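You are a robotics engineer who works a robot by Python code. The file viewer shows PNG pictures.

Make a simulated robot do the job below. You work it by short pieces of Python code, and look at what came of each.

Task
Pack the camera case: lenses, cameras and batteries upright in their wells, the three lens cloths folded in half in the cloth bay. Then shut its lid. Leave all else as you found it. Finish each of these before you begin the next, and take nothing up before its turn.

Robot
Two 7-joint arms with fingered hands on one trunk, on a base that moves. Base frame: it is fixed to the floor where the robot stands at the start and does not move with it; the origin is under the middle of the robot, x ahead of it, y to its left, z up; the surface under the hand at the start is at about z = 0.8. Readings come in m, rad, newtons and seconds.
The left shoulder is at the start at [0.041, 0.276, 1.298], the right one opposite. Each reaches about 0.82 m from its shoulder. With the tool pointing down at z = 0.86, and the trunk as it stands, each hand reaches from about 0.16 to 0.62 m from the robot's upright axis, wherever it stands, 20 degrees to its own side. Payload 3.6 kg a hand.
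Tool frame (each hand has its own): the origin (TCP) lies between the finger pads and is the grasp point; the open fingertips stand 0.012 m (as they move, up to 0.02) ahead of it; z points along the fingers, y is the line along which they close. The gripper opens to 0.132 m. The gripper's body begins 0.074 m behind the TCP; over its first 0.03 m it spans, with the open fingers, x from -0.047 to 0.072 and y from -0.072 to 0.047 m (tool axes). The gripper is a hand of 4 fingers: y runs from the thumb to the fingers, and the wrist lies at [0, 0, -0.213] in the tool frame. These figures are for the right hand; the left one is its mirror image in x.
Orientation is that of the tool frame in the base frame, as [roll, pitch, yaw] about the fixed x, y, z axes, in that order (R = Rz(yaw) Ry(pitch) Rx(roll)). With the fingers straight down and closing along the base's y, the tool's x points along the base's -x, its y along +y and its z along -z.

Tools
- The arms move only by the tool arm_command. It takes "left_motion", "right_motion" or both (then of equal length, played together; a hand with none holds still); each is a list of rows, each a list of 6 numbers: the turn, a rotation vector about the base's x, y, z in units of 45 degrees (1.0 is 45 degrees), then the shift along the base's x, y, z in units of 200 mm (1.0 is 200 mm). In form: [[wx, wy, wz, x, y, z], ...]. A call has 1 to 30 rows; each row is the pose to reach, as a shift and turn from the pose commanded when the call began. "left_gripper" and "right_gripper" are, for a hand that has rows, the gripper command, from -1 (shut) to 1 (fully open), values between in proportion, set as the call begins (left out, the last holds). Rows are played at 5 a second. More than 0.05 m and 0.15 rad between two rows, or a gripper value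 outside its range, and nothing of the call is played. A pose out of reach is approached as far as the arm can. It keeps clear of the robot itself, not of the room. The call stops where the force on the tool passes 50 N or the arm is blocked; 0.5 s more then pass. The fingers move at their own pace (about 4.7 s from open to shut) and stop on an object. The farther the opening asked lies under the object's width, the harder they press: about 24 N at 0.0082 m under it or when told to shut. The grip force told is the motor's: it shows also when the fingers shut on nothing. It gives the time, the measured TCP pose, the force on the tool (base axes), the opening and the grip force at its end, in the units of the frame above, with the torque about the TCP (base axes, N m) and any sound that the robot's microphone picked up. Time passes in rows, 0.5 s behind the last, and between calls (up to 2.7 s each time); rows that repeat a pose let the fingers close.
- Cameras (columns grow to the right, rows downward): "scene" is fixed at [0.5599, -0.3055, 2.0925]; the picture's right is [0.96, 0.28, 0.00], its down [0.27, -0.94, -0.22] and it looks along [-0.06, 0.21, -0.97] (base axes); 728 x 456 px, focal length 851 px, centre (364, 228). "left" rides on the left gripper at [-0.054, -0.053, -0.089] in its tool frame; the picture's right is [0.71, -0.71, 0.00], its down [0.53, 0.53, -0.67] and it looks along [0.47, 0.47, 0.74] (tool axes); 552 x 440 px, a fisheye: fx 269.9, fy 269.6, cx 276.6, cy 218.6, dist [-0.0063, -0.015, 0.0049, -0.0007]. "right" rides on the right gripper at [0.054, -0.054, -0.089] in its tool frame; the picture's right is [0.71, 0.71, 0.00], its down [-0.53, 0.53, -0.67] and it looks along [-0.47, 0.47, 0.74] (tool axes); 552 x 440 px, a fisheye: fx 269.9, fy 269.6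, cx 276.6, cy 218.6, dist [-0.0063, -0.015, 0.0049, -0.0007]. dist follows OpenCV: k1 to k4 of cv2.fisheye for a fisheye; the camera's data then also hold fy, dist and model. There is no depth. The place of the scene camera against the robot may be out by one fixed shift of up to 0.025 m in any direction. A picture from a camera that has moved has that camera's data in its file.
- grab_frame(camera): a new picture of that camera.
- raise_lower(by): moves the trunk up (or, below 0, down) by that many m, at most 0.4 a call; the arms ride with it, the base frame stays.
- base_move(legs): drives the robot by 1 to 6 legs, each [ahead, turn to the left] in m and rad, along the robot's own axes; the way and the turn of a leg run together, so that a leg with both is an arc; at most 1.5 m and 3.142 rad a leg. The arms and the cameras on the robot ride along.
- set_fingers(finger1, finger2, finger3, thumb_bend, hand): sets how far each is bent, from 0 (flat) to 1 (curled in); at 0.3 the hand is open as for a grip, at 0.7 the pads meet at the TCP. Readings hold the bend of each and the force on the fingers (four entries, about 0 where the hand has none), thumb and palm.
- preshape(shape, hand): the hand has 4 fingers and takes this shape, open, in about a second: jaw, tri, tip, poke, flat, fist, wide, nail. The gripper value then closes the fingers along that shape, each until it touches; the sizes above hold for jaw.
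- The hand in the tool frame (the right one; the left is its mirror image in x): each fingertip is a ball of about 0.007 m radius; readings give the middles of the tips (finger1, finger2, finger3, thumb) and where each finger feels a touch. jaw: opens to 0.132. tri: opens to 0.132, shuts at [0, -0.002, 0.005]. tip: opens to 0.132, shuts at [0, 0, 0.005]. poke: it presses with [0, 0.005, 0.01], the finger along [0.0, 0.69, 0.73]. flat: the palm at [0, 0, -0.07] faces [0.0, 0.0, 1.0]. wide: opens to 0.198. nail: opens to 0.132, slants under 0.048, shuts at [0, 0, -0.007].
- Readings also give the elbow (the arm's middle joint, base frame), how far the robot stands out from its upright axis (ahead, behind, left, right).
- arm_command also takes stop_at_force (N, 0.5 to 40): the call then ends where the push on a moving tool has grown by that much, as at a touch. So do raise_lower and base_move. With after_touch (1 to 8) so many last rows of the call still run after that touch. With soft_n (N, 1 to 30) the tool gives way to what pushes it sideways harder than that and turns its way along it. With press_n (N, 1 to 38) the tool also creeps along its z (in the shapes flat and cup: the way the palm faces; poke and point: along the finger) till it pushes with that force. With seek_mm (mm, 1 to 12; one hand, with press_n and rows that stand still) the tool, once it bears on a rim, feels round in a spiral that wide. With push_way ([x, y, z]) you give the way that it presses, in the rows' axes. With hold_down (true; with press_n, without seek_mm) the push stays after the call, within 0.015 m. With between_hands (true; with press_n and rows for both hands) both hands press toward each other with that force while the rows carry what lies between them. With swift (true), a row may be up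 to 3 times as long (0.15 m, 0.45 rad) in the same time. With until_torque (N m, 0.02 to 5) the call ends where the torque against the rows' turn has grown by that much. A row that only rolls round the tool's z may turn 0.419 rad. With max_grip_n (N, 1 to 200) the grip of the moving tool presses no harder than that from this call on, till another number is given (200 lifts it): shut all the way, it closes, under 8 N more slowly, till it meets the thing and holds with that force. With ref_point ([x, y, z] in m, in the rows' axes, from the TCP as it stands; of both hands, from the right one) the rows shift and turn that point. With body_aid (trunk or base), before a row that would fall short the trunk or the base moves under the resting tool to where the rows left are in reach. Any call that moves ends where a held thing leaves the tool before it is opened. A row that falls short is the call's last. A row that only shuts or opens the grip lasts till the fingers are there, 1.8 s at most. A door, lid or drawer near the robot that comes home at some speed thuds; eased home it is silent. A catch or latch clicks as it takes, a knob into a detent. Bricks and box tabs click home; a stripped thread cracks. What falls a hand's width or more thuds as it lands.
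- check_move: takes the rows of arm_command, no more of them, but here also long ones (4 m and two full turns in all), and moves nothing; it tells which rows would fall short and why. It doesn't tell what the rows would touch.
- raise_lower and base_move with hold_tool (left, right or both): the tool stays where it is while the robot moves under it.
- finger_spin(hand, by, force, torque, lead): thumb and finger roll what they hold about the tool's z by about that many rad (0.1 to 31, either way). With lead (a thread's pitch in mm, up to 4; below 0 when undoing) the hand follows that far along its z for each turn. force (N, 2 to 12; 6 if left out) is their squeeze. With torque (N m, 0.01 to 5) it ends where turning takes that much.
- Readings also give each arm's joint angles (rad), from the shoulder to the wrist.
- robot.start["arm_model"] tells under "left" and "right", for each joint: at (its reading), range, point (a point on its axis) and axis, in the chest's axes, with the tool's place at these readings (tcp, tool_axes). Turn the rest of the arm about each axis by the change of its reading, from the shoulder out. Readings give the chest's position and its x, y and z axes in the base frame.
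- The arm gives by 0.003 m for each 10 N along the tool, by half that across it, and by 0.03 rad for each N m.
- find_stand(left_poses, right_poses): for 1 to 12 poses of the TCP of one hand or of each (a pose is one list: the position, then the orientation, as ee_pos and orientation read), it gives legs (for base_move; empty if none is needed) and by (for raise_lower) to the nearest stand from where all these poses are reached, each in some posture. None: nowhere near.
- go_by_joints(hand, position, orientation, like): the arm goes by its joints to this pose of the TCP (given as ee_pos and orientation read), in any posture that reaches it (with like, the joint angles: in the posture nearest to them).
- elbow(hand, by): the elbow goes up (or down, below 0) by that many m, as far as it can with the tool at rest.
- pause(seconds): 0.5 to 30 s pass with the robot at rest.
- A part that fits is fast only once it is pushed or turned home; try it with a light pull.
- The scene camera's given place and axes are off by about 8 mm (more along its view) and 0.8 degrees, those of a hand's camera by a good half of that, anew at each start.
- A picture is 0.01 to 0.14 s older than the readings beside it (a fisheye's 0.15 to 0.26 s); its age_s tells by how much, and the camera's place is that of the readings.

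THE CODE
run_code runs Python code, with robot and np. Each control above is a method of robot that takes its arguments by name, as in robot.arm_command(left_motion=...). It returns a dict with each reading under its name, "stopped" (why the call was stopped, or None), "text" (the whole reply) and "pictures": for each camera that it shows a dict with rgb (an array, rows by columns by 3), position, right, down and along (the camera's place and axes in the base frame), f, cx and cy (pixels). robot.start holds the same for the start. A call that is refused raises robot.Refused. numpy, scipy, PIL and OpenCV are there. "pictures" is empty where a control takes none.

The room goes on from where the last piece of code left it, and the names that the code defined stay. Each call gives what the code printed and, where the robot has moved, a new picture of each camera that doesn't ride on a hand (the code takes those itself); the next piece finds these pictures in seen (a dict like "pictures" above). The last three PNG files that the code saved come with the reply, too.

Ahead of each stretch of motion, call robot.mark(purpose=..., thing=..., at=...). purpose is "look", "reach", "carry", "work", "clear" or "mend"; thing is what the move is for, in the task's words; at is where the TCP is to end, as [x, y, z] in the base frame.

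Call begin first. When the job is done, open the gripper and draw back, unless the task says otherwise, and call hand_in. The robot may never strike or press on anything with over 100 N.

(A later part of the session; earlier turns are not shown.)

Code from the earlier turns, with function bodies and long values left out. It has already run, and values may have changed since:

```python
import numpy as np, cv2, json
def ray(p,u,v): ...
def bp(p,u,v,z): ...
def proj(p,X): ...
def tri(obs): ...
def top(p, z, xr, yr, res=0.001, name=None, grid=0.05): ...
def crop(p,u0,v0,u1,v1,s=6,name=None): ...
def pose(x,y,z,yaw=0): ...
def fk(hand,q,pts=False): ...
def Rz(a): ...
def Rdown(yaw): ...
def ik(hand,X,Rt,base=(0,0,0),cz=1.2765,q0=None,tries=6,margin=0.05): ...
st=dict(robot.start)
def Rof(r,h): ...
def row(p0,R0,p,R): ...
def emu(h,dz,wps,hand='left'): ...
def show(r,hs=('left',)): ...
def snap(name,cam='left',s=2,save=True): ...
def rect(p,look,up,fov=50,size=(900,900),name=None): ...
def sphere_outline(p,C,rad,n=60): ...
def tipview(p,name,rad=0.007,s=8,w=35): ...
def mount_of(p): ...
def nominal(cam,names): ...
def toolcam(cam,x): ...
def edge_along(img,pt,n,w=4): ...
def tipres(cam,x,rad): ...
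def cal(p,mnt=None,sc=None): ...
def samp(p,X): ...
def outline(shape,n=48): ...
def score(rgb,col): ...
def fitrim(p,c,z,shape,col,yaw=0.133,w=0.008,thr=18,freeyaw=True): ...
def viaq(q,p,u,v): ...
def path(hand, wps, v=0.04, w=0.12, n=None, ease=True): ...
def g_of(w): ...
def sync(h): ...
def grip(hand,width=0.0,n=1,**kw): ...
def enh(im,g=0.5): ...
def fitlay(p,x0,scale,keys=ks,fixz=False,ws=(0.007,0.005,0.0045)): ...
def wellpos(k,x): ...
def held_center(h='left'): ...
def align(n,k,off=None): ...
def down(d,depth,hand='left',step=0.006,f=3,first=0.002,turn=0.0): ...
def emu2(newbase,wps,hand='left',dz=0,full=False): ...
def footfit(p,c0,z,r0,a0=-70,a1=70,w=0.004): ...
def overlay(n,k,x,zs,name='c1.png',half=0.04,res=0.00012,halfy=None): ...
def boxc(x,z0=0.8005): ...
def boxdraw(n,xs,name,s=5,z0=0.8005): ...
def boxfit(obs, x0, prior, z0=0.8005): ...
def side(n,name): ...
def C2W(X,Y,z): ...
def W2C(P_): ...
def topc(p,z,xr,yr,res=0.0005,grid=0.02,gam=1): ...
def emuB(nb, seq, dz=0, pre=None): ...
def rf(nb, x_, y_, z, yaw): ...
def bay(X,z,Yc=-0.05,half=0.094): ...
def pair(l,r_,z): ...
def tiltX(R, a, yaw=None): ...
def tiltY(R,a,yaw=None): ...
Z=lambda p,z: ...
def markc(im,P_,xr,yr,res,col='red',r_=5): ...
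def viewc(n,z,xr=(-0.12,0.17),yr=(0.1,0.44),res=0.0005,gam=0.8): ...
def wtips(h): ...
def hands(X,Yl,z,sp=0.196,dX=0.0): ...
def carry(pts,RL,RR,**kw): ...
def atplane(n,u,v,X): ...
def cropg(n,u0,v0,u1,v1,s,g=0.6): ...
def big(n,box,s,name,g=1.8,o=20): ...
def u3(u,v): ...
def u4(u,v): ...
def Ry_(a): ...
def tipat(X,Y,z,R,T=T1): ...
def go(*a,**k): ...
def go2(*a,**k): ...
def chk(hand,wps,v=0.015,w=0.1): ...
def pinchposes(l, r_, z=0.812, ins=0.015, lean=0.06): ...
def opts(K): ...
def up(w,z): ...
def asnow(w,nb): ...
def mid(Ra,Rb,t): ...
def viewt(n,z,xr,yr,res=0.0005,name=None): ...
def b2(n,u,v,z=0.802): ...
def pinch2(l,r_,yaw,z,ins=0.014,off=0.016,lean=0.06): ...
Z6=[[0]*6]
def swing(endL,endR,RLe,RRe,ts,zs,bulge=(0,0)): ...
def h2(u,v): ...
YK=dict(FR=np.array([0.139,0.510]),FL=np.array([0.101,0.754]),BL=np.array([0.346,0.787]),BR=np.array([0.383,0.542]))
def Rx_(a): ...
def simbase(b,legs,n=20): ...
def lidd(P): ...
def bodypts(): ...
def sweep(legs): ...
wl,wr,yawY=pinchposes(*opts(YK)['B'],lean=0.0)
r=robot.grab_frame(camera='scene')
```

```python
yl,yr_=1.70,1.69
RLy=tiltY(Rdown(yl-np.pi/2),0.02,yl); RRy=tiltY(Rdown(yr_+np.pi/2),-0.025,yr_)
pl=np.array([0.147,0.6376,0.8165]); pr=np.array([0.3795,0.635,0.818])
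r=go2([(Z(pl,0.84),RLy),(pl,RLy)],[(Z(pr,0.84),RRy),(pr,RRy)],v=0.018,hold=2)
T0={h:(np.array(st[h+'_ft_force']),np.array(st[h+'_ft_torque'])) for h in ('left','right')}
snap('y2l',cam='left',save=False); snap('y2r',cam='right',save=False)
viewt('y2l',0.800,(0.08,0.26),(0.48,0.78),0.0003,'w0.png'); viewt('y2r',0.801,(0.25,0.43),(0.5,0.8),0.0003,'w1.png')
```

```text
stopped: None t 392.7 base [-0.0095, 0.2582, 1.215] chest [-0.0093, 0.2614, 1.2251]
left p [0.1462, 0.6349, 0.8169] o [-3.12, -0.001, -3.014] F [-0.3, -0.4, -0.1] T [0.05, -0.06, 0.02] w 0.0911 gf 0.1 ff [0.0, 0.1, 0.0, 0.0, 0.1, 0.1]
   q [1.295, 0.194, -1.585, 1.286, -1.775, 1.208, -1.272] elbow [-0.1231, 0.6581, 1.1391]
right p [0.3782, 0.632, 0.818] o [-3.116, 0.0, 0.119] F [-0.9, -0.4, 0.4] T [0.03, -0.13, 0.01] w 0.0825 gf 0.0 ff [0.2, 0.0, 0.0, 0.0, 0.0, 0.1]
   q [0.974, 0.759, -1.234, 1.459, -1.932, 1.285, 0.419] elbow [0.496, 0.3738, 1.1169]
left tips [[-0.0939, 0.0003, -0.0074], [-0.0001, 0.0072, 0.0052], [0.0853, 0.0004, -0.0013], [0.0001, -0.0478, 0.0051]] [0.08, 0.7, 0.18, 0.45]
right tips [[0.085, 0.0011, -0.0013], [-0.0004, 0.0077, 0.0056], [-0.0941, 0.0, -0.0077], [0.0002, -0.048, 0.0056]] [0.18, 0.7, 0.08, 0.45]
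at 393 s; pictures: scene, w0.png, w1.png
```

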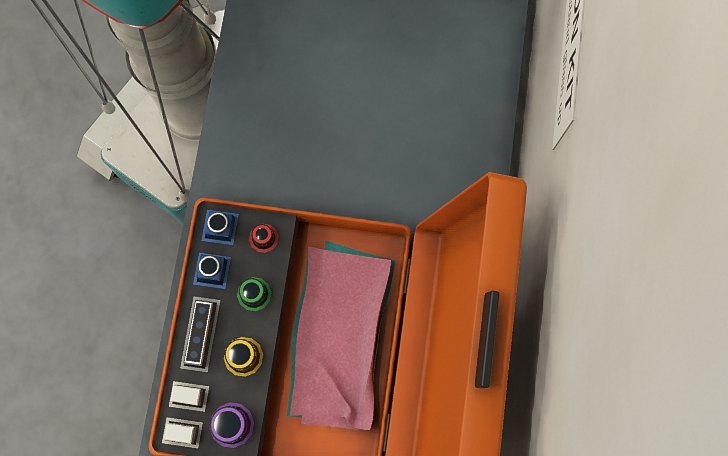

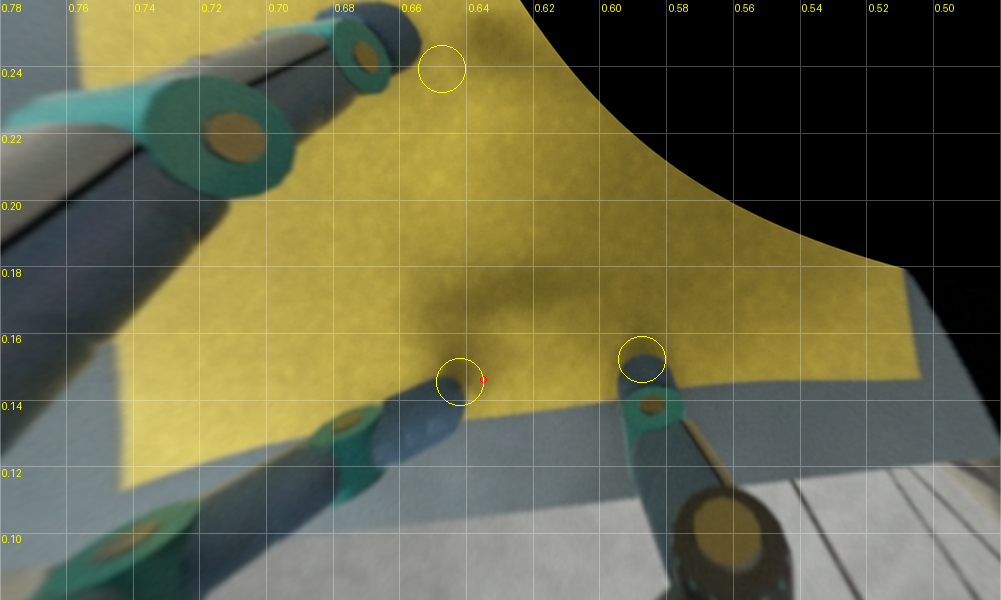

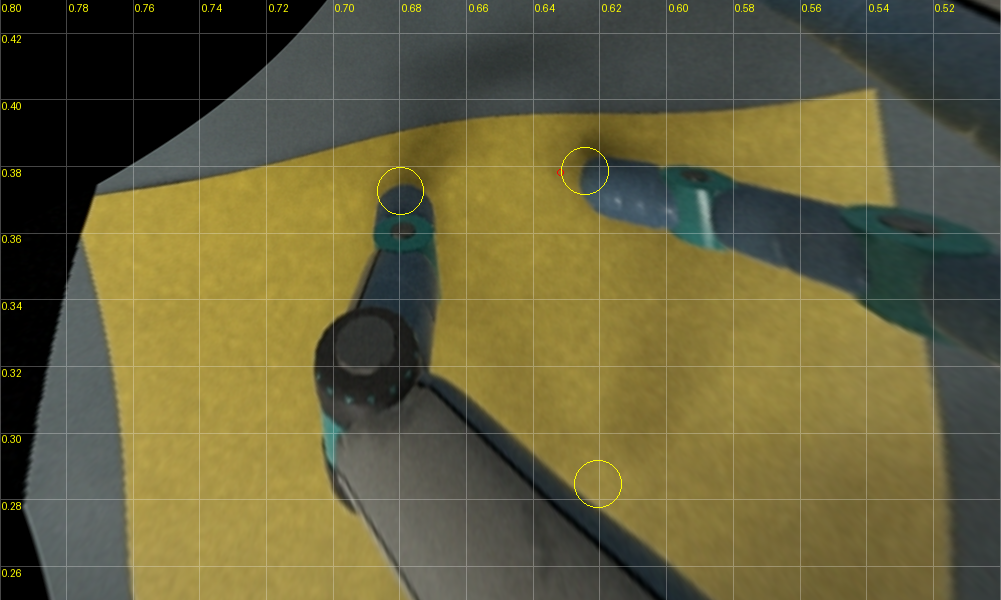

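```python
sync('left'); sync('right')
dl=np.array([0.002,0.003,-0.002])/0.2; dr=np.array([0.002,0.003,-0.002])/0.2
r=robot.arm_command(left_motion=[[0,0,0]+list(dl)],right_motion=[[0,0,0]+list(dr)])
robot.mark(purpose='work',thing='yellow lens cloth (pinch its middle line)',at=[0.148,0.638,0.81])
r=robot.arm_command(left_motion=Z6*5,right_motion=Z6*5,press_n=8); show(r,('left','right'))
def load(h):
    F=np.array(st[h+'_ft_force'])-T0[h][0]; T=np.array(st[h+'_ft_torque'])-T0[h][1]; z=-0.012
    c=np.array([(z*F[0]-T[1])/F[2],(T[0]+z*F[1])/F[2],z]); return (Rof(st,h).T@c).round(3),F.round(1)
print(load('left'),load('right')); print(wtips('left').round(4),wtips('right').round(4))
r=robot.set_fingers(hand='left',thumb_bend=0.55); show(r,('left',))
r=robot.arm_command(left_motion=Z6*3,right_motion=Z6*3,press_n=8); show(r,('left','right')); print(load('left'),load('right')); print(wtips('left').round(4))
snap('y3l',cam='left'); viewt('y3l',0.800,(0.08,0.26),(0.48,0.78),0.0003,'w0.png')
```

```text
stopped: None t 394.5 base [-0.0095, 0.2582, 1.215] chest [-0.0104, 0.2601, 1.2253]
left p [0.1474, 0.6383, 0.8099] o [-3.128, 0.0, -3.012] F [-2.9, 2.2, 8.3] T [0.06, -0.03, 0.02] w 0.0911 gf 0.2 ff [0.1, 0.1, 0.1, 0.0, 0.0, 0.1]
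   q [1.285, 0.178, -1.592, 1.248, -1.782, 1.196, -1.29] elbow [-0.1201, 0.655, 1.1351]
right p [0.3803, 0.6342, 0.8117] o [-3.117, 0.0, 0.119] F [-0.3, -3.9, 8.8] T [-0.06, -0.11, 0.0] w 0.0825 gf 0.2 ff [0.1, 0.0, 0.0, 0.1, 0.0, 0.0]
   q [0.97, 0.744, -1.237, 1.421, -1.934, 1.274, 0.396] elbow [0.4921, 0.3761, 1.1131]
(array([ 0.   , -0.002,  0.012]), array([-2.6,  2.6,  8.4])) (array([-0.004,  0.006,  0.012]), array([ 0.6, -3.5,  8.4]))
[[0.2405 0.6508 0.8173]
 [0.1461 0.6445 0.8062]
 [0.0628 0.6277 0.8112]
 [0.1535 0.5908 0.8055]] [[0.4648 0.6432 0.813 ]
 [0.381  0.6281 0.8059]
 [0.2869 0.6228 0.8194]
 [0.3748 0.682  0.8073]]
stopped: None t 395.4 base [-0.0095, 0.2582, 1.215] chest [-0.0104, 0.2599, 1.2253]
left p [0.1478, 0.6368, 0.8107] o [-3.122, 0.0, -3.014] F [-3.0, -0.2, 9.2] T [0.01, -0.07, 0.01] w 0.0861 gf 0.1 ff [0.0, 0.0, 0.0, 0.1, 0.0, 0.1]
   q [1.286, 0.178, -1.588, 1.25, -1.777, 1.197, -1.292] elbow [-0.1201, 0.655, 1.1351]
stopped: None t 396.2 base [-0.0095, 0.2582, 1.215] chest [-0.0102, 0.2601, 1.2252]
left p [0.1478, 0.637, 0.8107] o [-3.122, 0.0, -3.014] F [-2.7, -0.5, 7.9] T [0.0, -0.04, -0.01] w 0.0858 gf 0.0 ff [0.0, 0.1, 0.0, 0.0, 0.1, 0.0]
   q [1.286, 0.178, -1.588, 1.25, -1.777, 1.197, -1.292] elbow [-0.1201, 0.655, 1.1351]
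right p [0.3803, 0.634, 0.8117] o [-3.115, -0.002, 0.12] F [0.0, -3.0, 7.3] T [-0.06, -0.1, 0.01] w 0.0825 gf 0.0 ff [0.0, 0.2, 0.0, 0.0, 0.1, 0.0]
   q [0.97, 0.744, -1.237, 1.422, -1.934, 1.274, 0.398] elbow [0.4923, 0.3761, 1.1129]
(array([-0.   , -0.006,  0.012]), array([-2.4, -0.1,  8. ])) (array([-0.007,  0.008,  0.012]), array([ 0.9, -2.6,  6.9]))
[[0.2409 0.6494 0.8181]
 [0.1464 0.6434 0.806 ]
 [0.0631 0.6266 0.812 ]
 [0.1523 0.6027 0.8049]]
at 396 s; pictures: scene, y3l.png, w0.png
```

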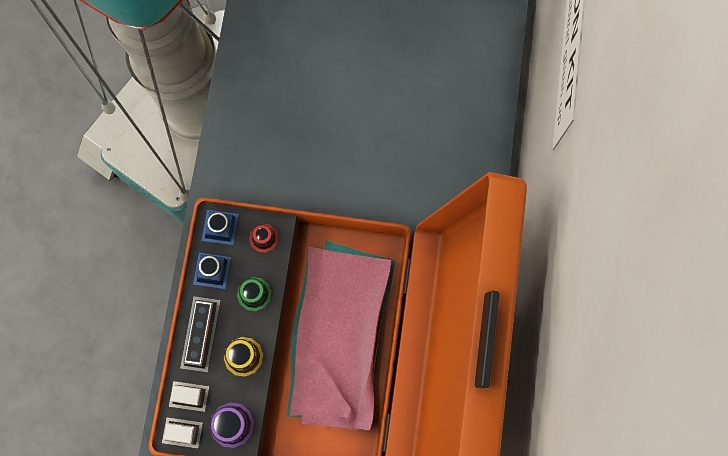

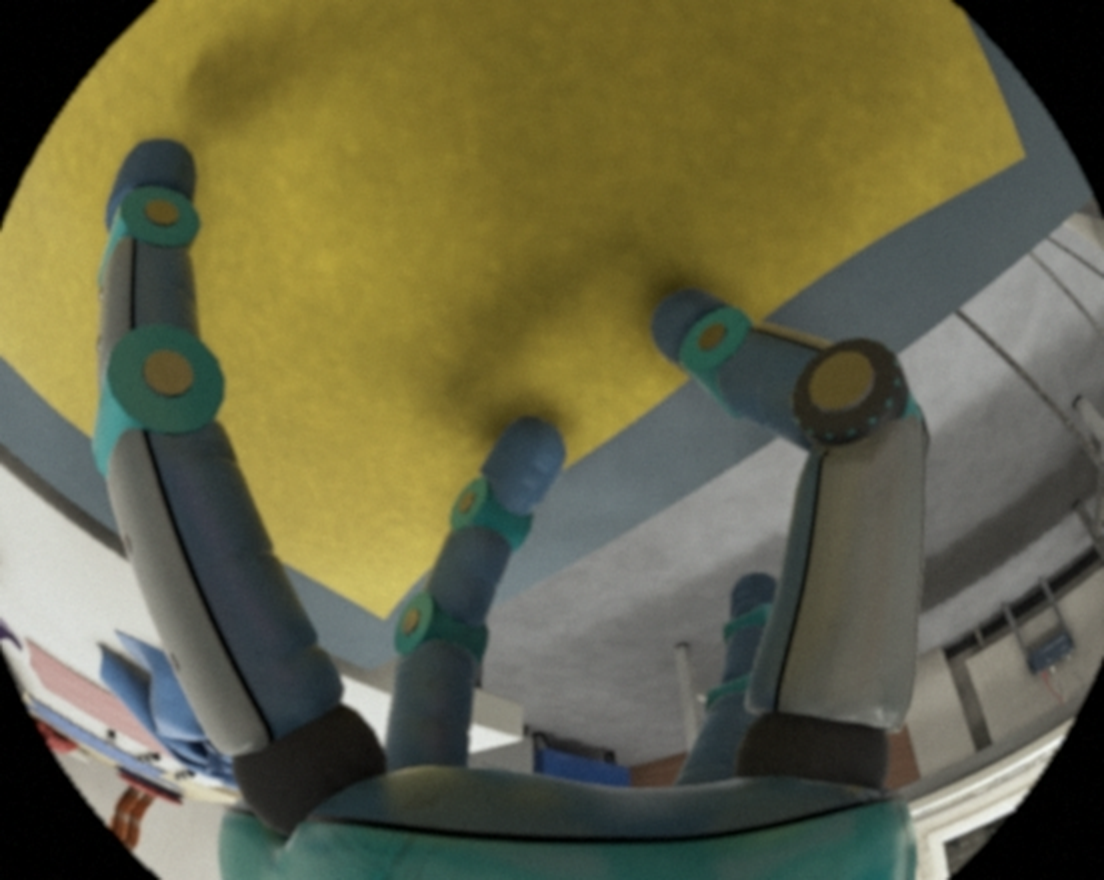

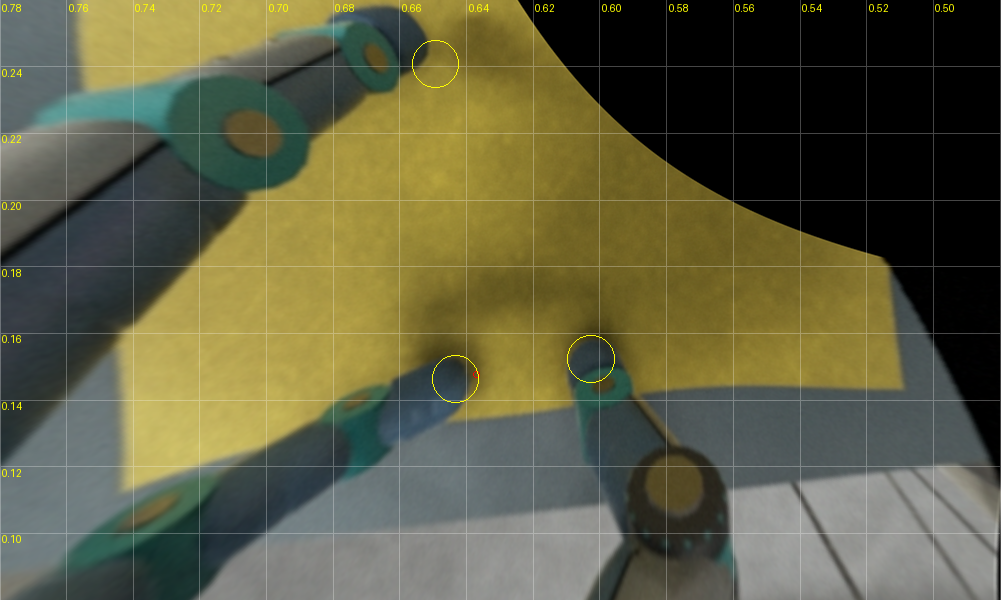

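```python
ax=np.array([-np.sin(yl),np.cos(yl),0])
rv=-0.014*ax/(np.pi/4)
r=robot.arm_command(left_motion=[list(rv)+[0,0,0]]*3,press_n=10); show(r,('left',)); print(load('left'))
r=robot.set_fingers(hand='left',thumb_bend=0.61); show(r,('left',)); print(load('left')); print(wtips('left').round(4))
snap('y4l',cam='left'); viewt('y4l',0.800,(0.08,0.26),(0.48,0.78),0.0003,'w0.png')
```

```text
stopped: None t 397.0 base [-0.0095, 0.2582, 1.215] chest [-0.0104, 0.2599, 1.2253]
left p [0.148, 0.6364, 0.8109] o [-3.134, 0.0, -3.016] F [-3.0, -1.3, 10.2] T [-0.18, -0.03, -0.03] w 0.0858 gf 0.2 ff [0.0, 0.0, 0.1, 0.0, 0.1, 0.0]
   q [1.29, 0.175, -1.595, 1.255, -1.787, 1.199, -1.279] elbow [-0.1192, 0.6551, 1.1361]
(array([ 0.002, -0.021,  0.012]), array([-2.7, -0.9, 10.3]))
stopped: None t 397.9 base [-0.0095, 0.2582, 1.215] chest [-0.0103, 0.259, 1.2254]
left p [0.1489, 0.6315, 0.8119] o [-3.121, 0.0, -3.021] F [-2.0, -7.1, 11.1] T [-0.41, -0.07, -0.07] w 0.0842 gf 0.1 ff [0.1, 0.1, 0.1, 0.0, 0.0, 0.0]
   q [1.288, 0.175, -1.59, 1.258, -1.777, 1.199, -1.288] elbow [-0.1188, 0.654, 1.1348]
(array([ 0.001, -0.034,  0.013]), array([-1.7, -6.7, 11.2]))
[[0.2421 0.6432 0.8193]
 [0.1475 0.6379 0.8072]
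 [0.0642 0.6217 0.8132]
 [0.1526 0.6029 0.8052]]
at 398 s; pictures: scene, y4l.png, w0.png
```

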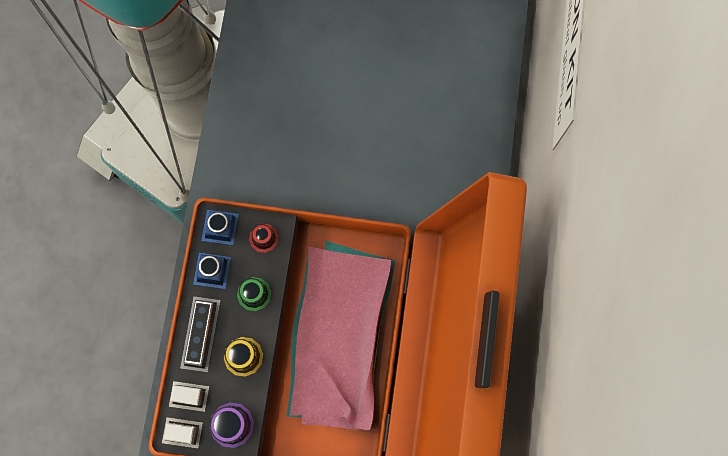

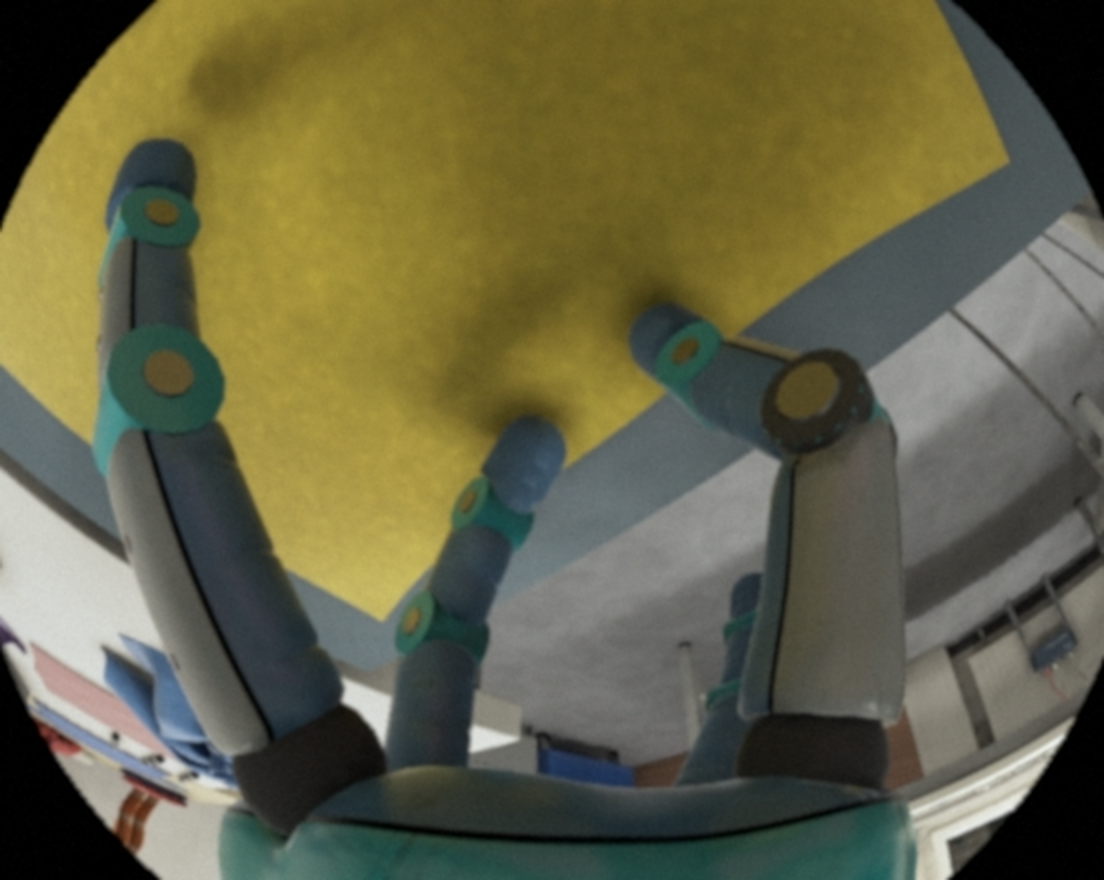

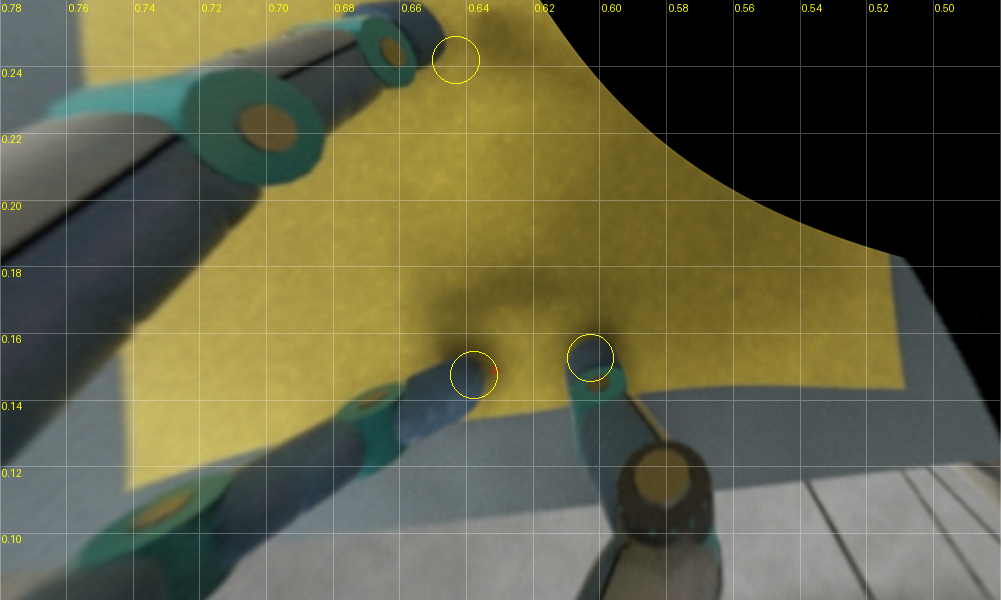

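```python
robot.mark(purpose='mend',thing='yellow lens cloth (pinch anew, wider)',at=[0.148,0.639,0.811])
r=robot.arm_command(left_motion=[[0,0,0,0,0,0.03],[0,0,0,0,0,0.055]]); show(r,('left',))
r=robot.set_fingers(hand='left',thumb_bend=0.39); show(r,('left',))
r=robot.set_fingers(hand='right',thumb_bend=0.57); show(r,('right',)); print(load('right'))
r=robot.arm_command(right_motion=Z6*4,press_n=8); show(r,('left','right')); print(load('right')); print(wtips('right').round(4))
snap('y5r',cam='right'); snap('y5l',cam='left',save=False); viewt('y5r',0.801,(0.25,0.43),(0.5,0.8),0.0003,'w1.png'); viewt('y5l',0.800,(0.08,0.26),(0.48,0.78),0.0003,'w0.png')
```

```text
stopped: None t 399.2 base [-0.0095, 0.2582, 1.215] chest [-0.0099, 0.2604, 1.2251]
left p [0.1484, 0.6367, 0.8174] o [-3.14, -0.002, -3.014] F [-0.4, -0.4, -0.2] T [0.04, -0.07, 0.0] w 0.0822 gf 0.1 ff [0.1, 0.1, 0.0, 0.1, 0.1, 0.0]
   q [1.302, 0.182, -1.592, 1.272, -1.785, 1.21, -1.265] elbow [-0.119, 0.6561, 1.1398]
stopped: None t 400.3 base [-0.0095, 0.2582, 1.215] chest [-0.0099, 0.2604, 1.2251]
left p [0.1485, 0.6366, 0.8174] o [-3.14, -0.002, -3.014] F [-0.4, -0.3, -0.1] T [0.03, -0.06, 0.0] w 0.0957 gf 0.2 ff [0.0, 0.1, 0.0, 0.0, 0.0, 0.0]
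   q [1.302, 0.182, -1.592, 1.274, -1.785, 1.208, -1.265] elbow [-0.119, 0.6561, 1.1398]
stopped: None t 401.2 base [-0.0095, 0.2582, 1.215] chest [-0.0099, 0.2604, 1.2251]
right p [0.3805, 0.6342, 0.8117] o [-3.117, 0.0, 0.119] F [-0.3, -3.7, 8.6] T [-0.05, -0.09, 0.01] w 0.0752 gf 0.0 ff [0.0, 0.1, 0.0, 0.0, 0.1, 0.0]
   q [0.97, 0.744, -1.237, 1.422, -1.932, 1.274, 0.398] elbow [0.4923, 0.3761, 1.1129]
(array([-0.006,  0.005,  0.012]), array([ 0.6, -3.3,  8.2]))
stopped: None t 402.2 base [-0.0095, 0.2582, 1.215] chest [-0.0099, 0.2605, 1.2251]
left p [0.1485, 0.6367, 0.8173] o [-3.14, -0.002, -3.014] F [-0.3, -0.3, -0.1] T [0.03, -0.06, 0.0] w 0.096 gf 0.0 ff [0.0, 0.1, 0.0, 0.0, 0.0, 0.0]
   q [1.302, 0.182, -1.592, 1.274, -1.785, 1.208, -1.265] elbow [-0.119, 0.6569, 1.14]
right p [0.3805, 0.6342, 0.8118] o [-3.117, 0.0, 0.119] F [-0.4, -2.5, 6.1] T [-0.05, -0.09, 0.01] w 0.0752 gf 0.0 ff [0.0, 0.0, 0.1, 0.0, 0.0, 0.0]
   q [0.97, 0.744, -1.237, 1.422, -1.932, 1.274, 0.398] elbow [0.4923, 0.3761, 1.1129]
(array([-0.009,  0.009,  0.012]), array([ 0.5, -2.1,  5.7]))
[[0.465  0.6432 0.8131]
 [0.3814 0.6282 0.8066]
 [0.2871 0.6228 0.8195]
 [0.3772 0.6641 0.8071]]
at 402 s; pictures: scene, y5r.png, w1.png, w0.png
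```

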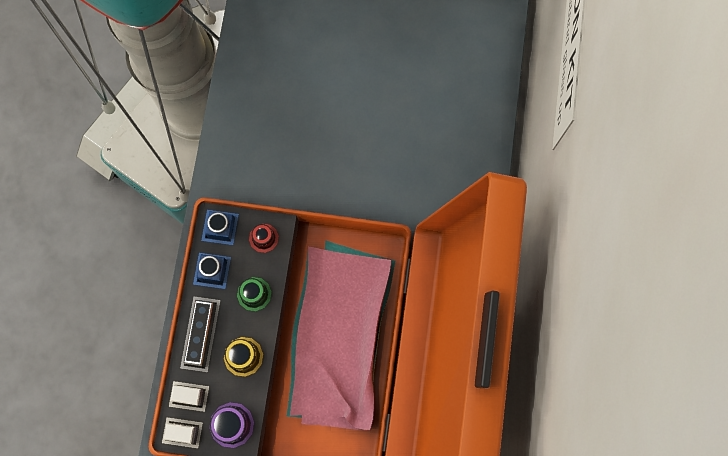

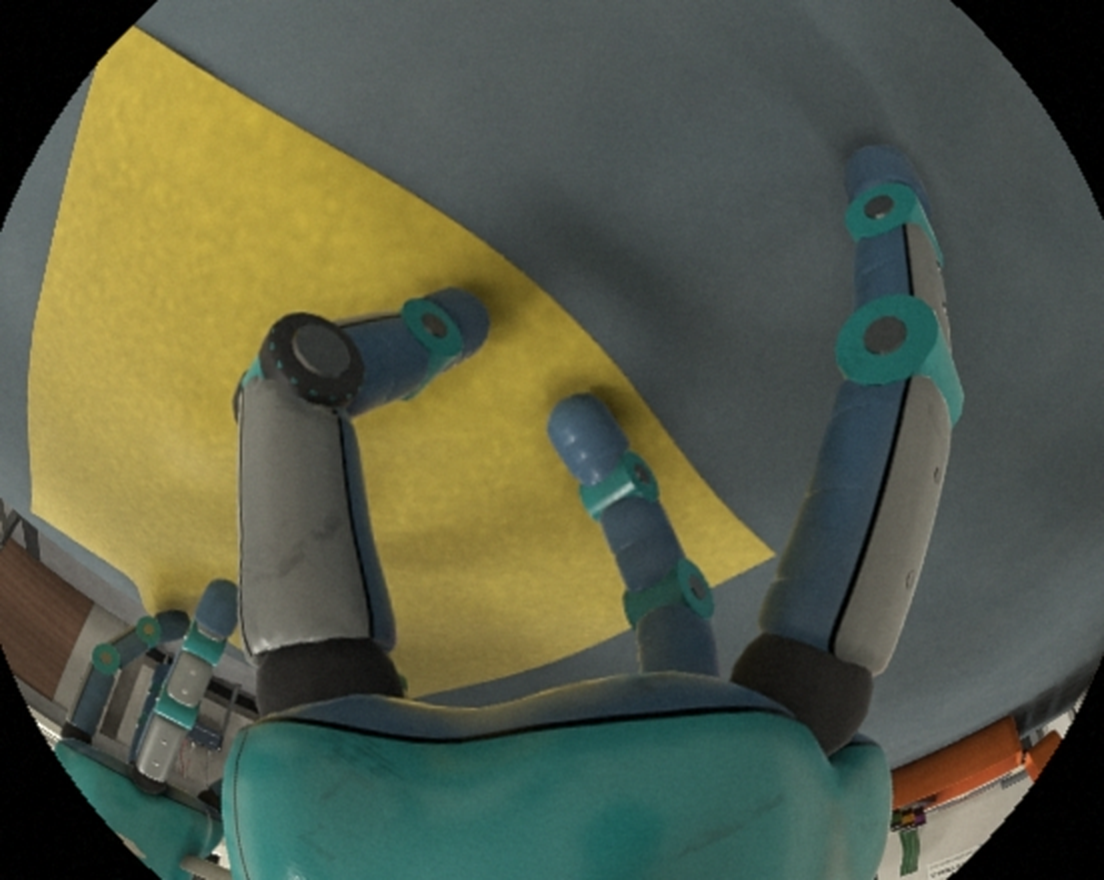

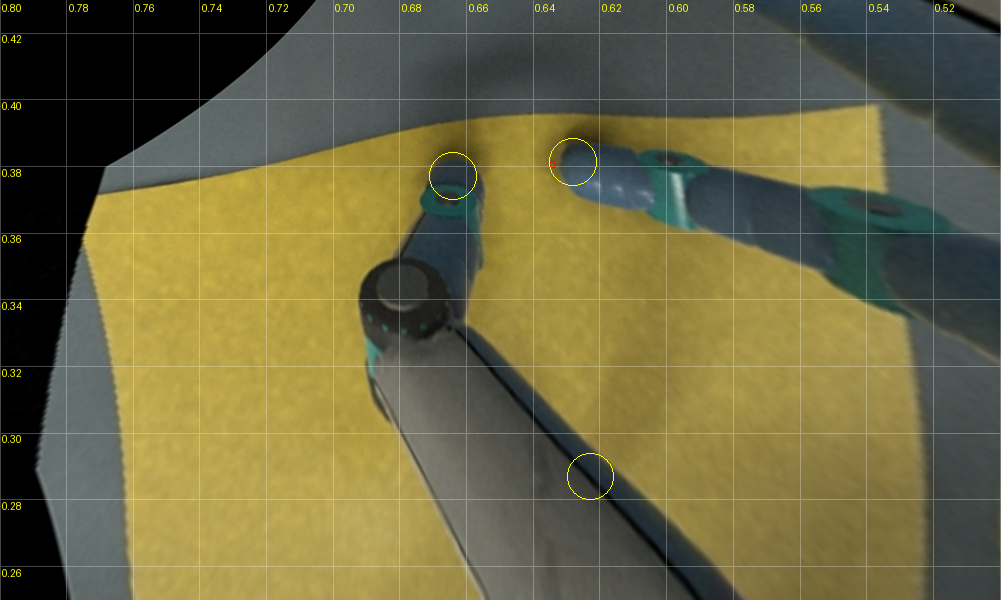

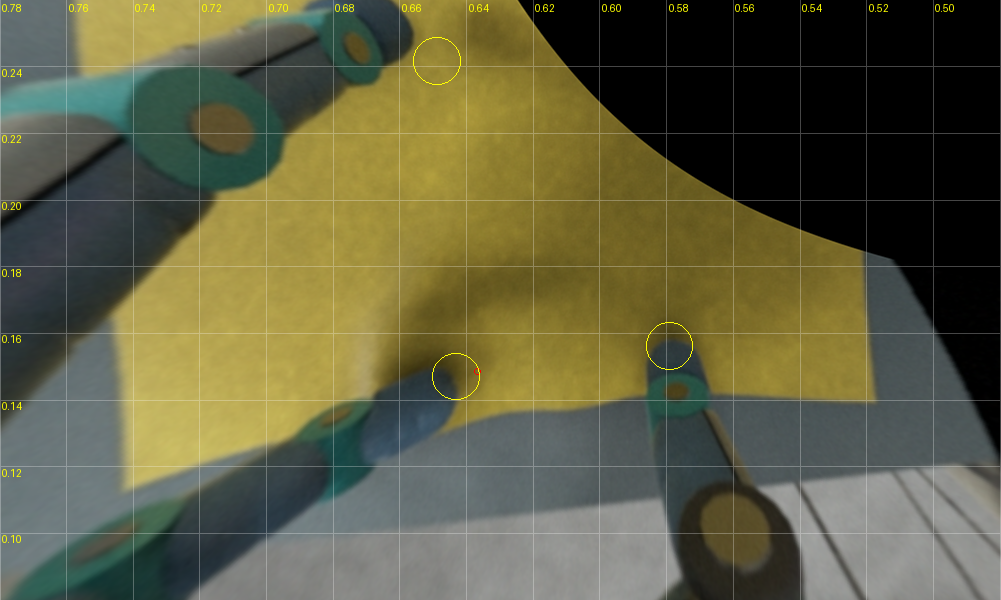

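```python
import inspect
snap('ka_l','left'); snap('ka_r','right'); snap('ka_s','scene')
for h in ['left','right']:
    print(h, wtips(h).round(4), st[h+'_ee_pos'], st[h+'_orientation'], st[h+'_ft_force'])
print(T0)
```

```text
left [[0.2416 0.649  0.8245]
 [0.1471 0.6432 0.8127]
 [0.0638 0.6262 0.8188]
 [0.1562 0.5791 0.8128]] [0.1485, 0.6367, 0.8173] [-3.14, -0.002, -3.014] [-0.3, -0.3, -0.1]
right [[0.465  0.6432 0.8131]
 [0.3814 0.6282 0.8066]
 [0.2871 0.6228 0.8195]
 [0.3772 0.6641 0.8071]] [0.3805, 0.6342, 0.8118] [-3.117, 0.0, 0.119] [-0.4, -2.5, 6.1]
{'left': (array([-0.3, -0.4, -0.1]), array([ 0.05, -0.06,  0.02])), 'right': (array([-0.9, -0.4,  0.4]), array([ 0.03, -0.13,  0.01]))}
at 402 s; pictures: ka_l.png, ka_r.png, ka_s.png
```

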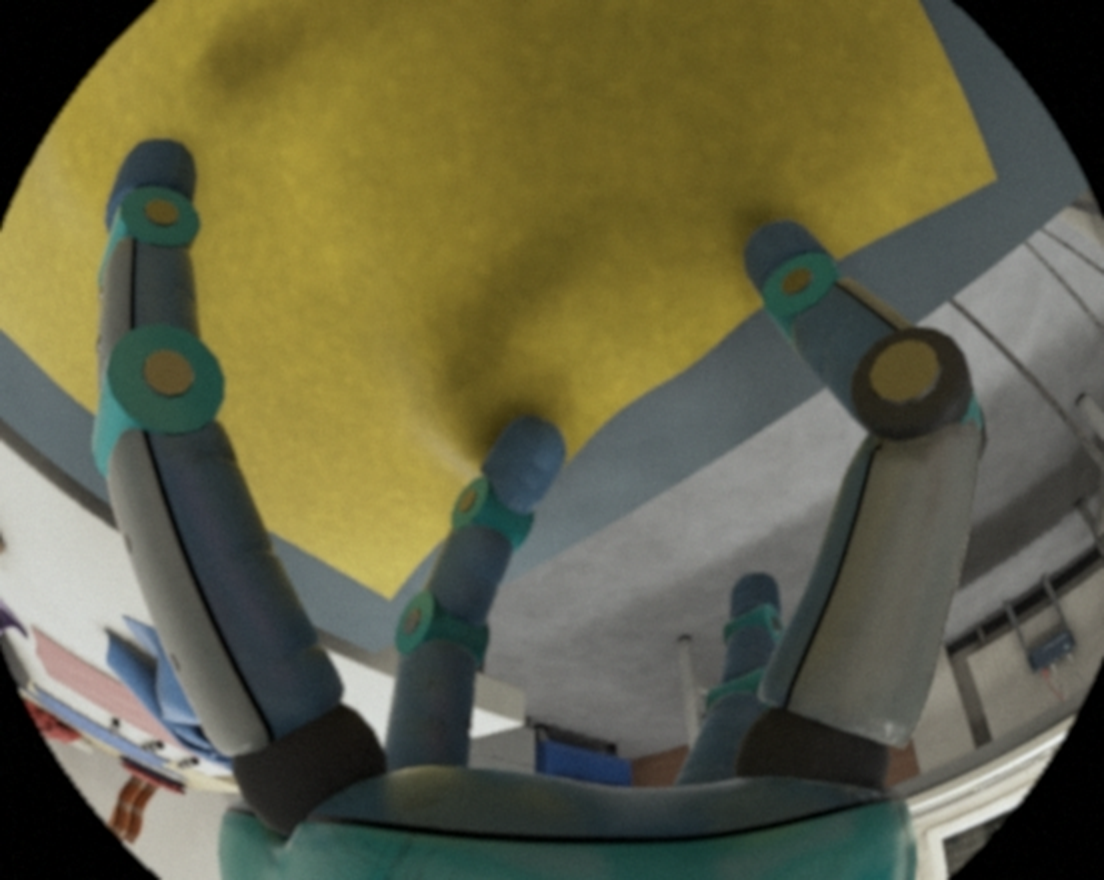

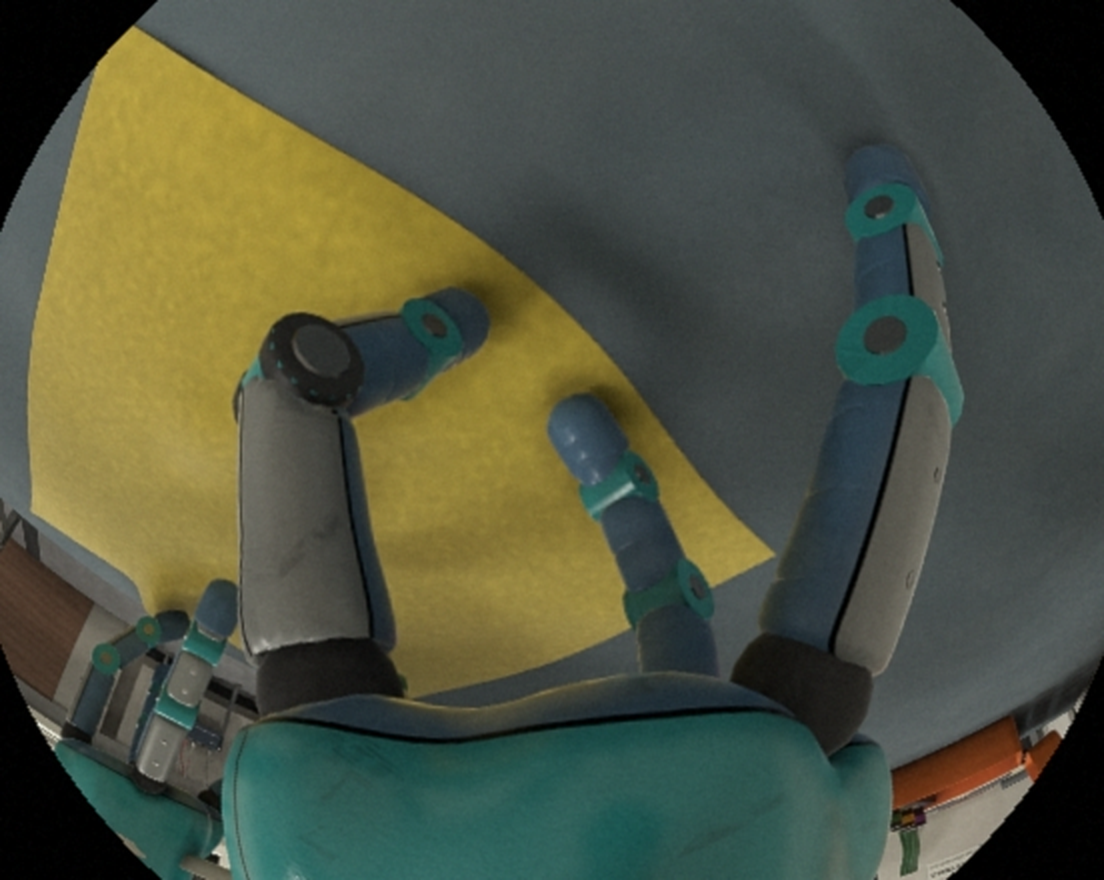

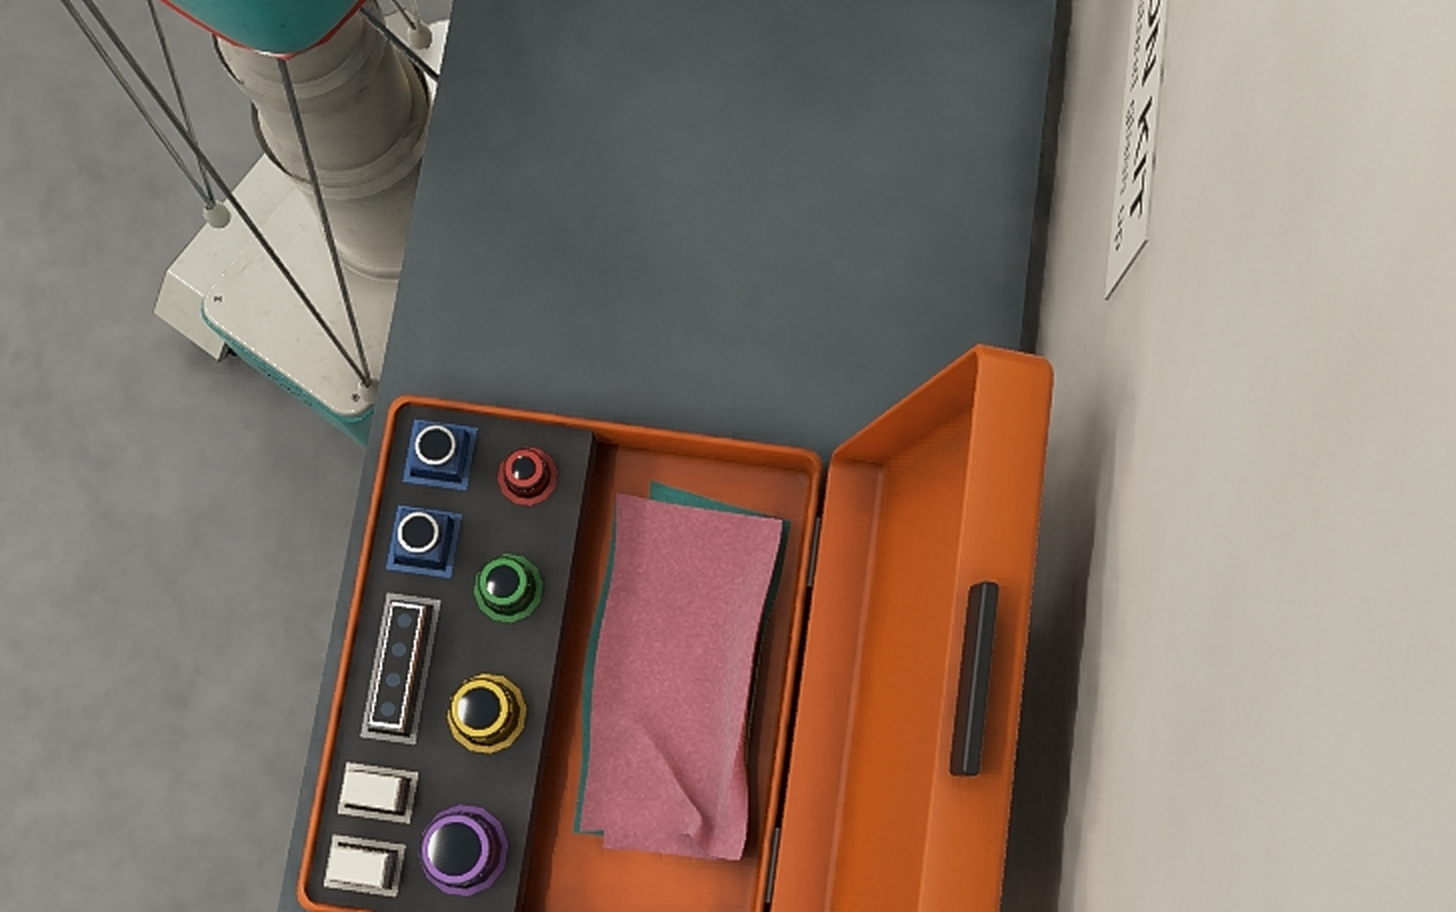

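```python
viewt('ka_l',0.802,(0.10,0.30),(0.49,0.79),0.00025,'va_l.png')
viewt('ka_r',0.802,(0.24,0.44),(0.50,0.80),0.00025,'va_r.png')
big('ka_r',(0,220,160,360),7,'va_b.png',g=1.6,o=10)
```

```text
at 402 s; pictures: va_l.png, va_r.png, va_b.png
```

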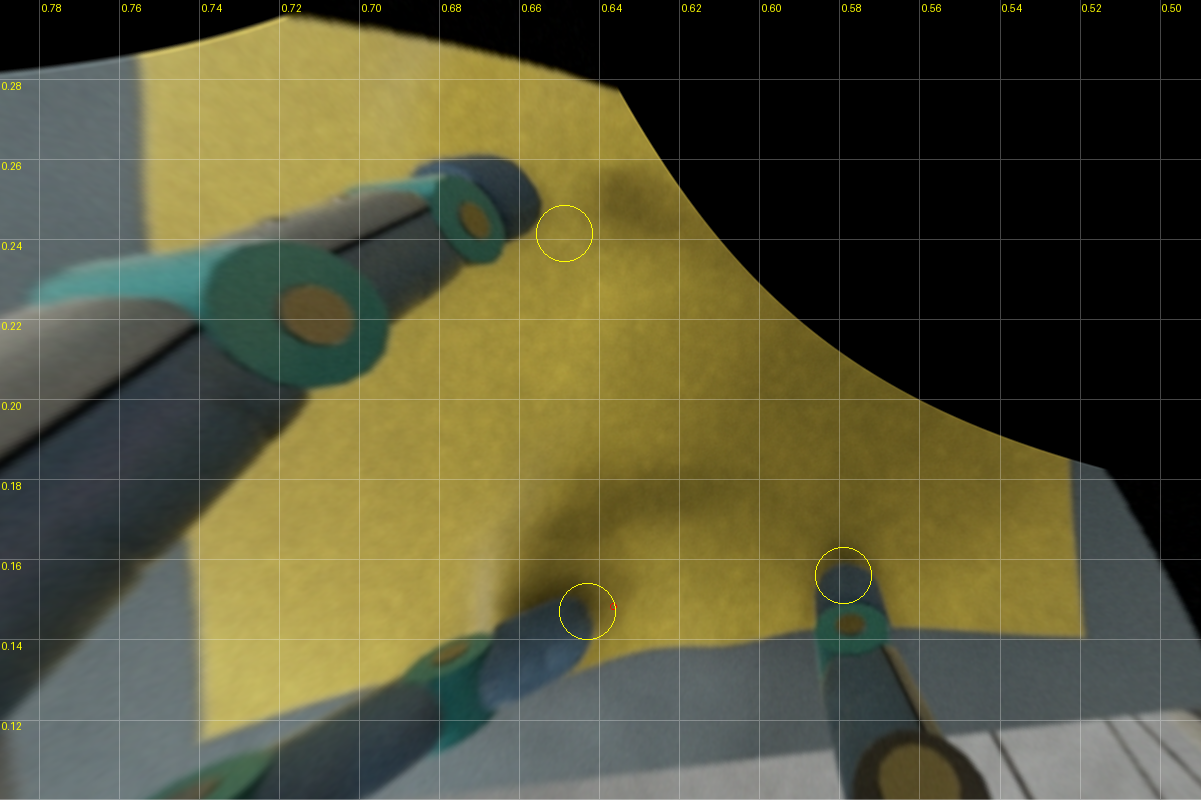

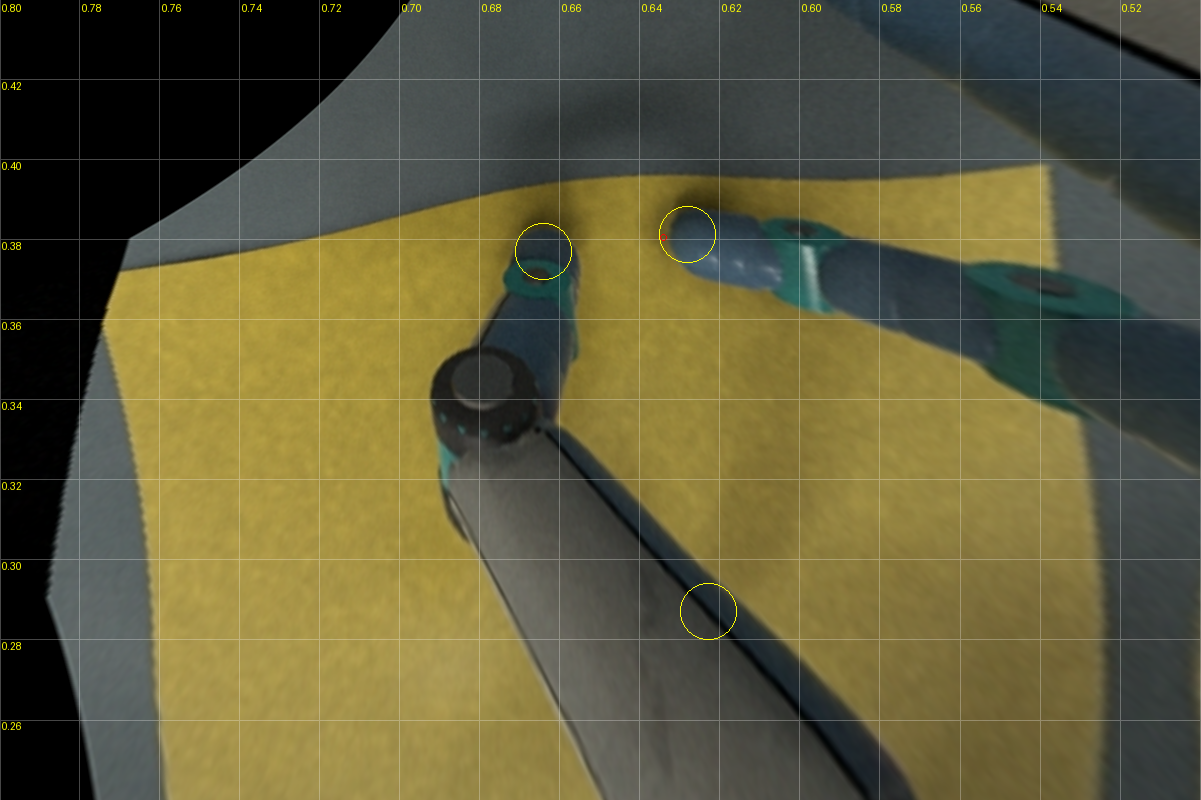

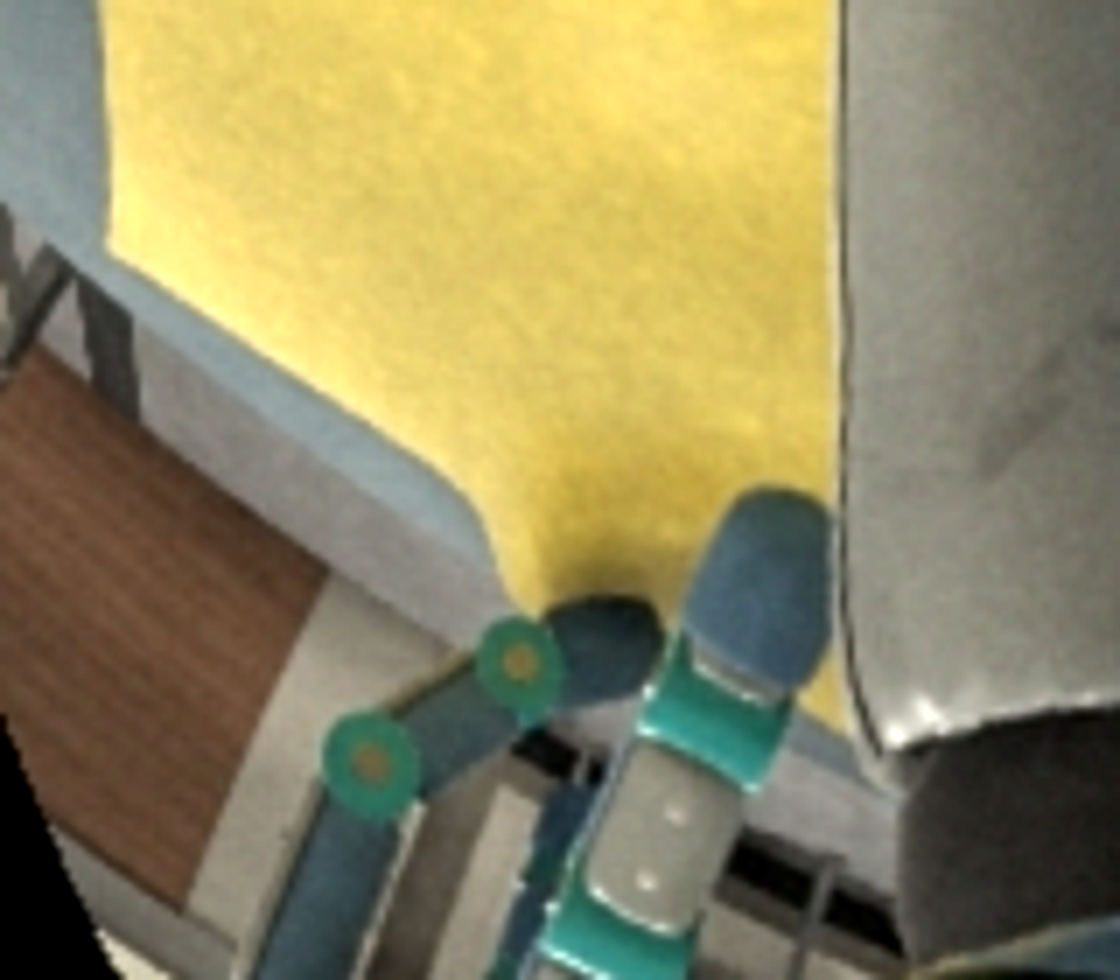

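```python
import linecache
def px(cu,cv): return ((cu/7+0)*2,(cv/7+220)*2)
for nm,(cu,cv) in dict(corner=(108,248),kink0=(440,470),kink=(470,505),up=(505,590)).items():
    u,v=px(cu,cv)
    print(nm,[np.round(b2('ka_r',u,v,z),4) for z in (0.801,0.81,0.815)])
print('left cam pos',cal('ka_l')['position'],'right',cal('ka_r')['position'])
for nm,(u,v) in dict(BL=(392,600),FL=(996,180),k1=(625,408),k2=(572,455),k3=(675,378),k4=(745,318),b=(440,548)).items():
    print(nm,[np.round(b2('ka_l',u,v,z),4) for z in (0.800,0.805,0.81)])
big('ka_l',(170,150,390,320),6,'vb.png',g=1.7,o=20)
```

```text
corner [array([0.1324, 0.7453]), array([0.1581, 0.7408]), array([0.1724, 0.7383])]
kink0 [array([0.149 , 0.6819]), array([0.1732, 0.6829]), array([0.1867, 0.6834])]
kink [array([0.144 , 0.6752]), array([0.1687, 0.6767]), array([0.1824, 0.6776])]
up [array([0.1192, 0.6623]), array([0.146, 0.665]), array([0.1609, 0.6665])]
left cam pos [0.20906346 0.59106824 0.89960911] right [0.42715385 0.69329415 0.90426263]
BL [array([0.1124, 0.7421]), array([0.1172, 0.7345]), array([0.1221, 0.7269])]
FL [array([0.1392, 0.5178]), array([0.1427, 0.5214]), array([0.1462, 0.5251])]
k1 [array([0.1361, 0.6265]), array([0.1398, 0.6247]), array([0.1434, 0.6229])]
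k2 [array([0.1315, 0.6456]), array([0.1354, 0.6428]), array([0.1393, 0.6401])]
k3 [array([0.1364, 0.6124]), array([0.1401, 0.6113]), array([0.1437, 0.6102])]
k4 [array([0.141 , 0.5914]), array([0.1444, 0.5914]), array([0.1478, 0.5913])]
b [array([0.1244, 0.7022]), array([0.1286, 0.6967]), array([0.1329, 0.6911])]
at 402 s; pictures: vb.png
```

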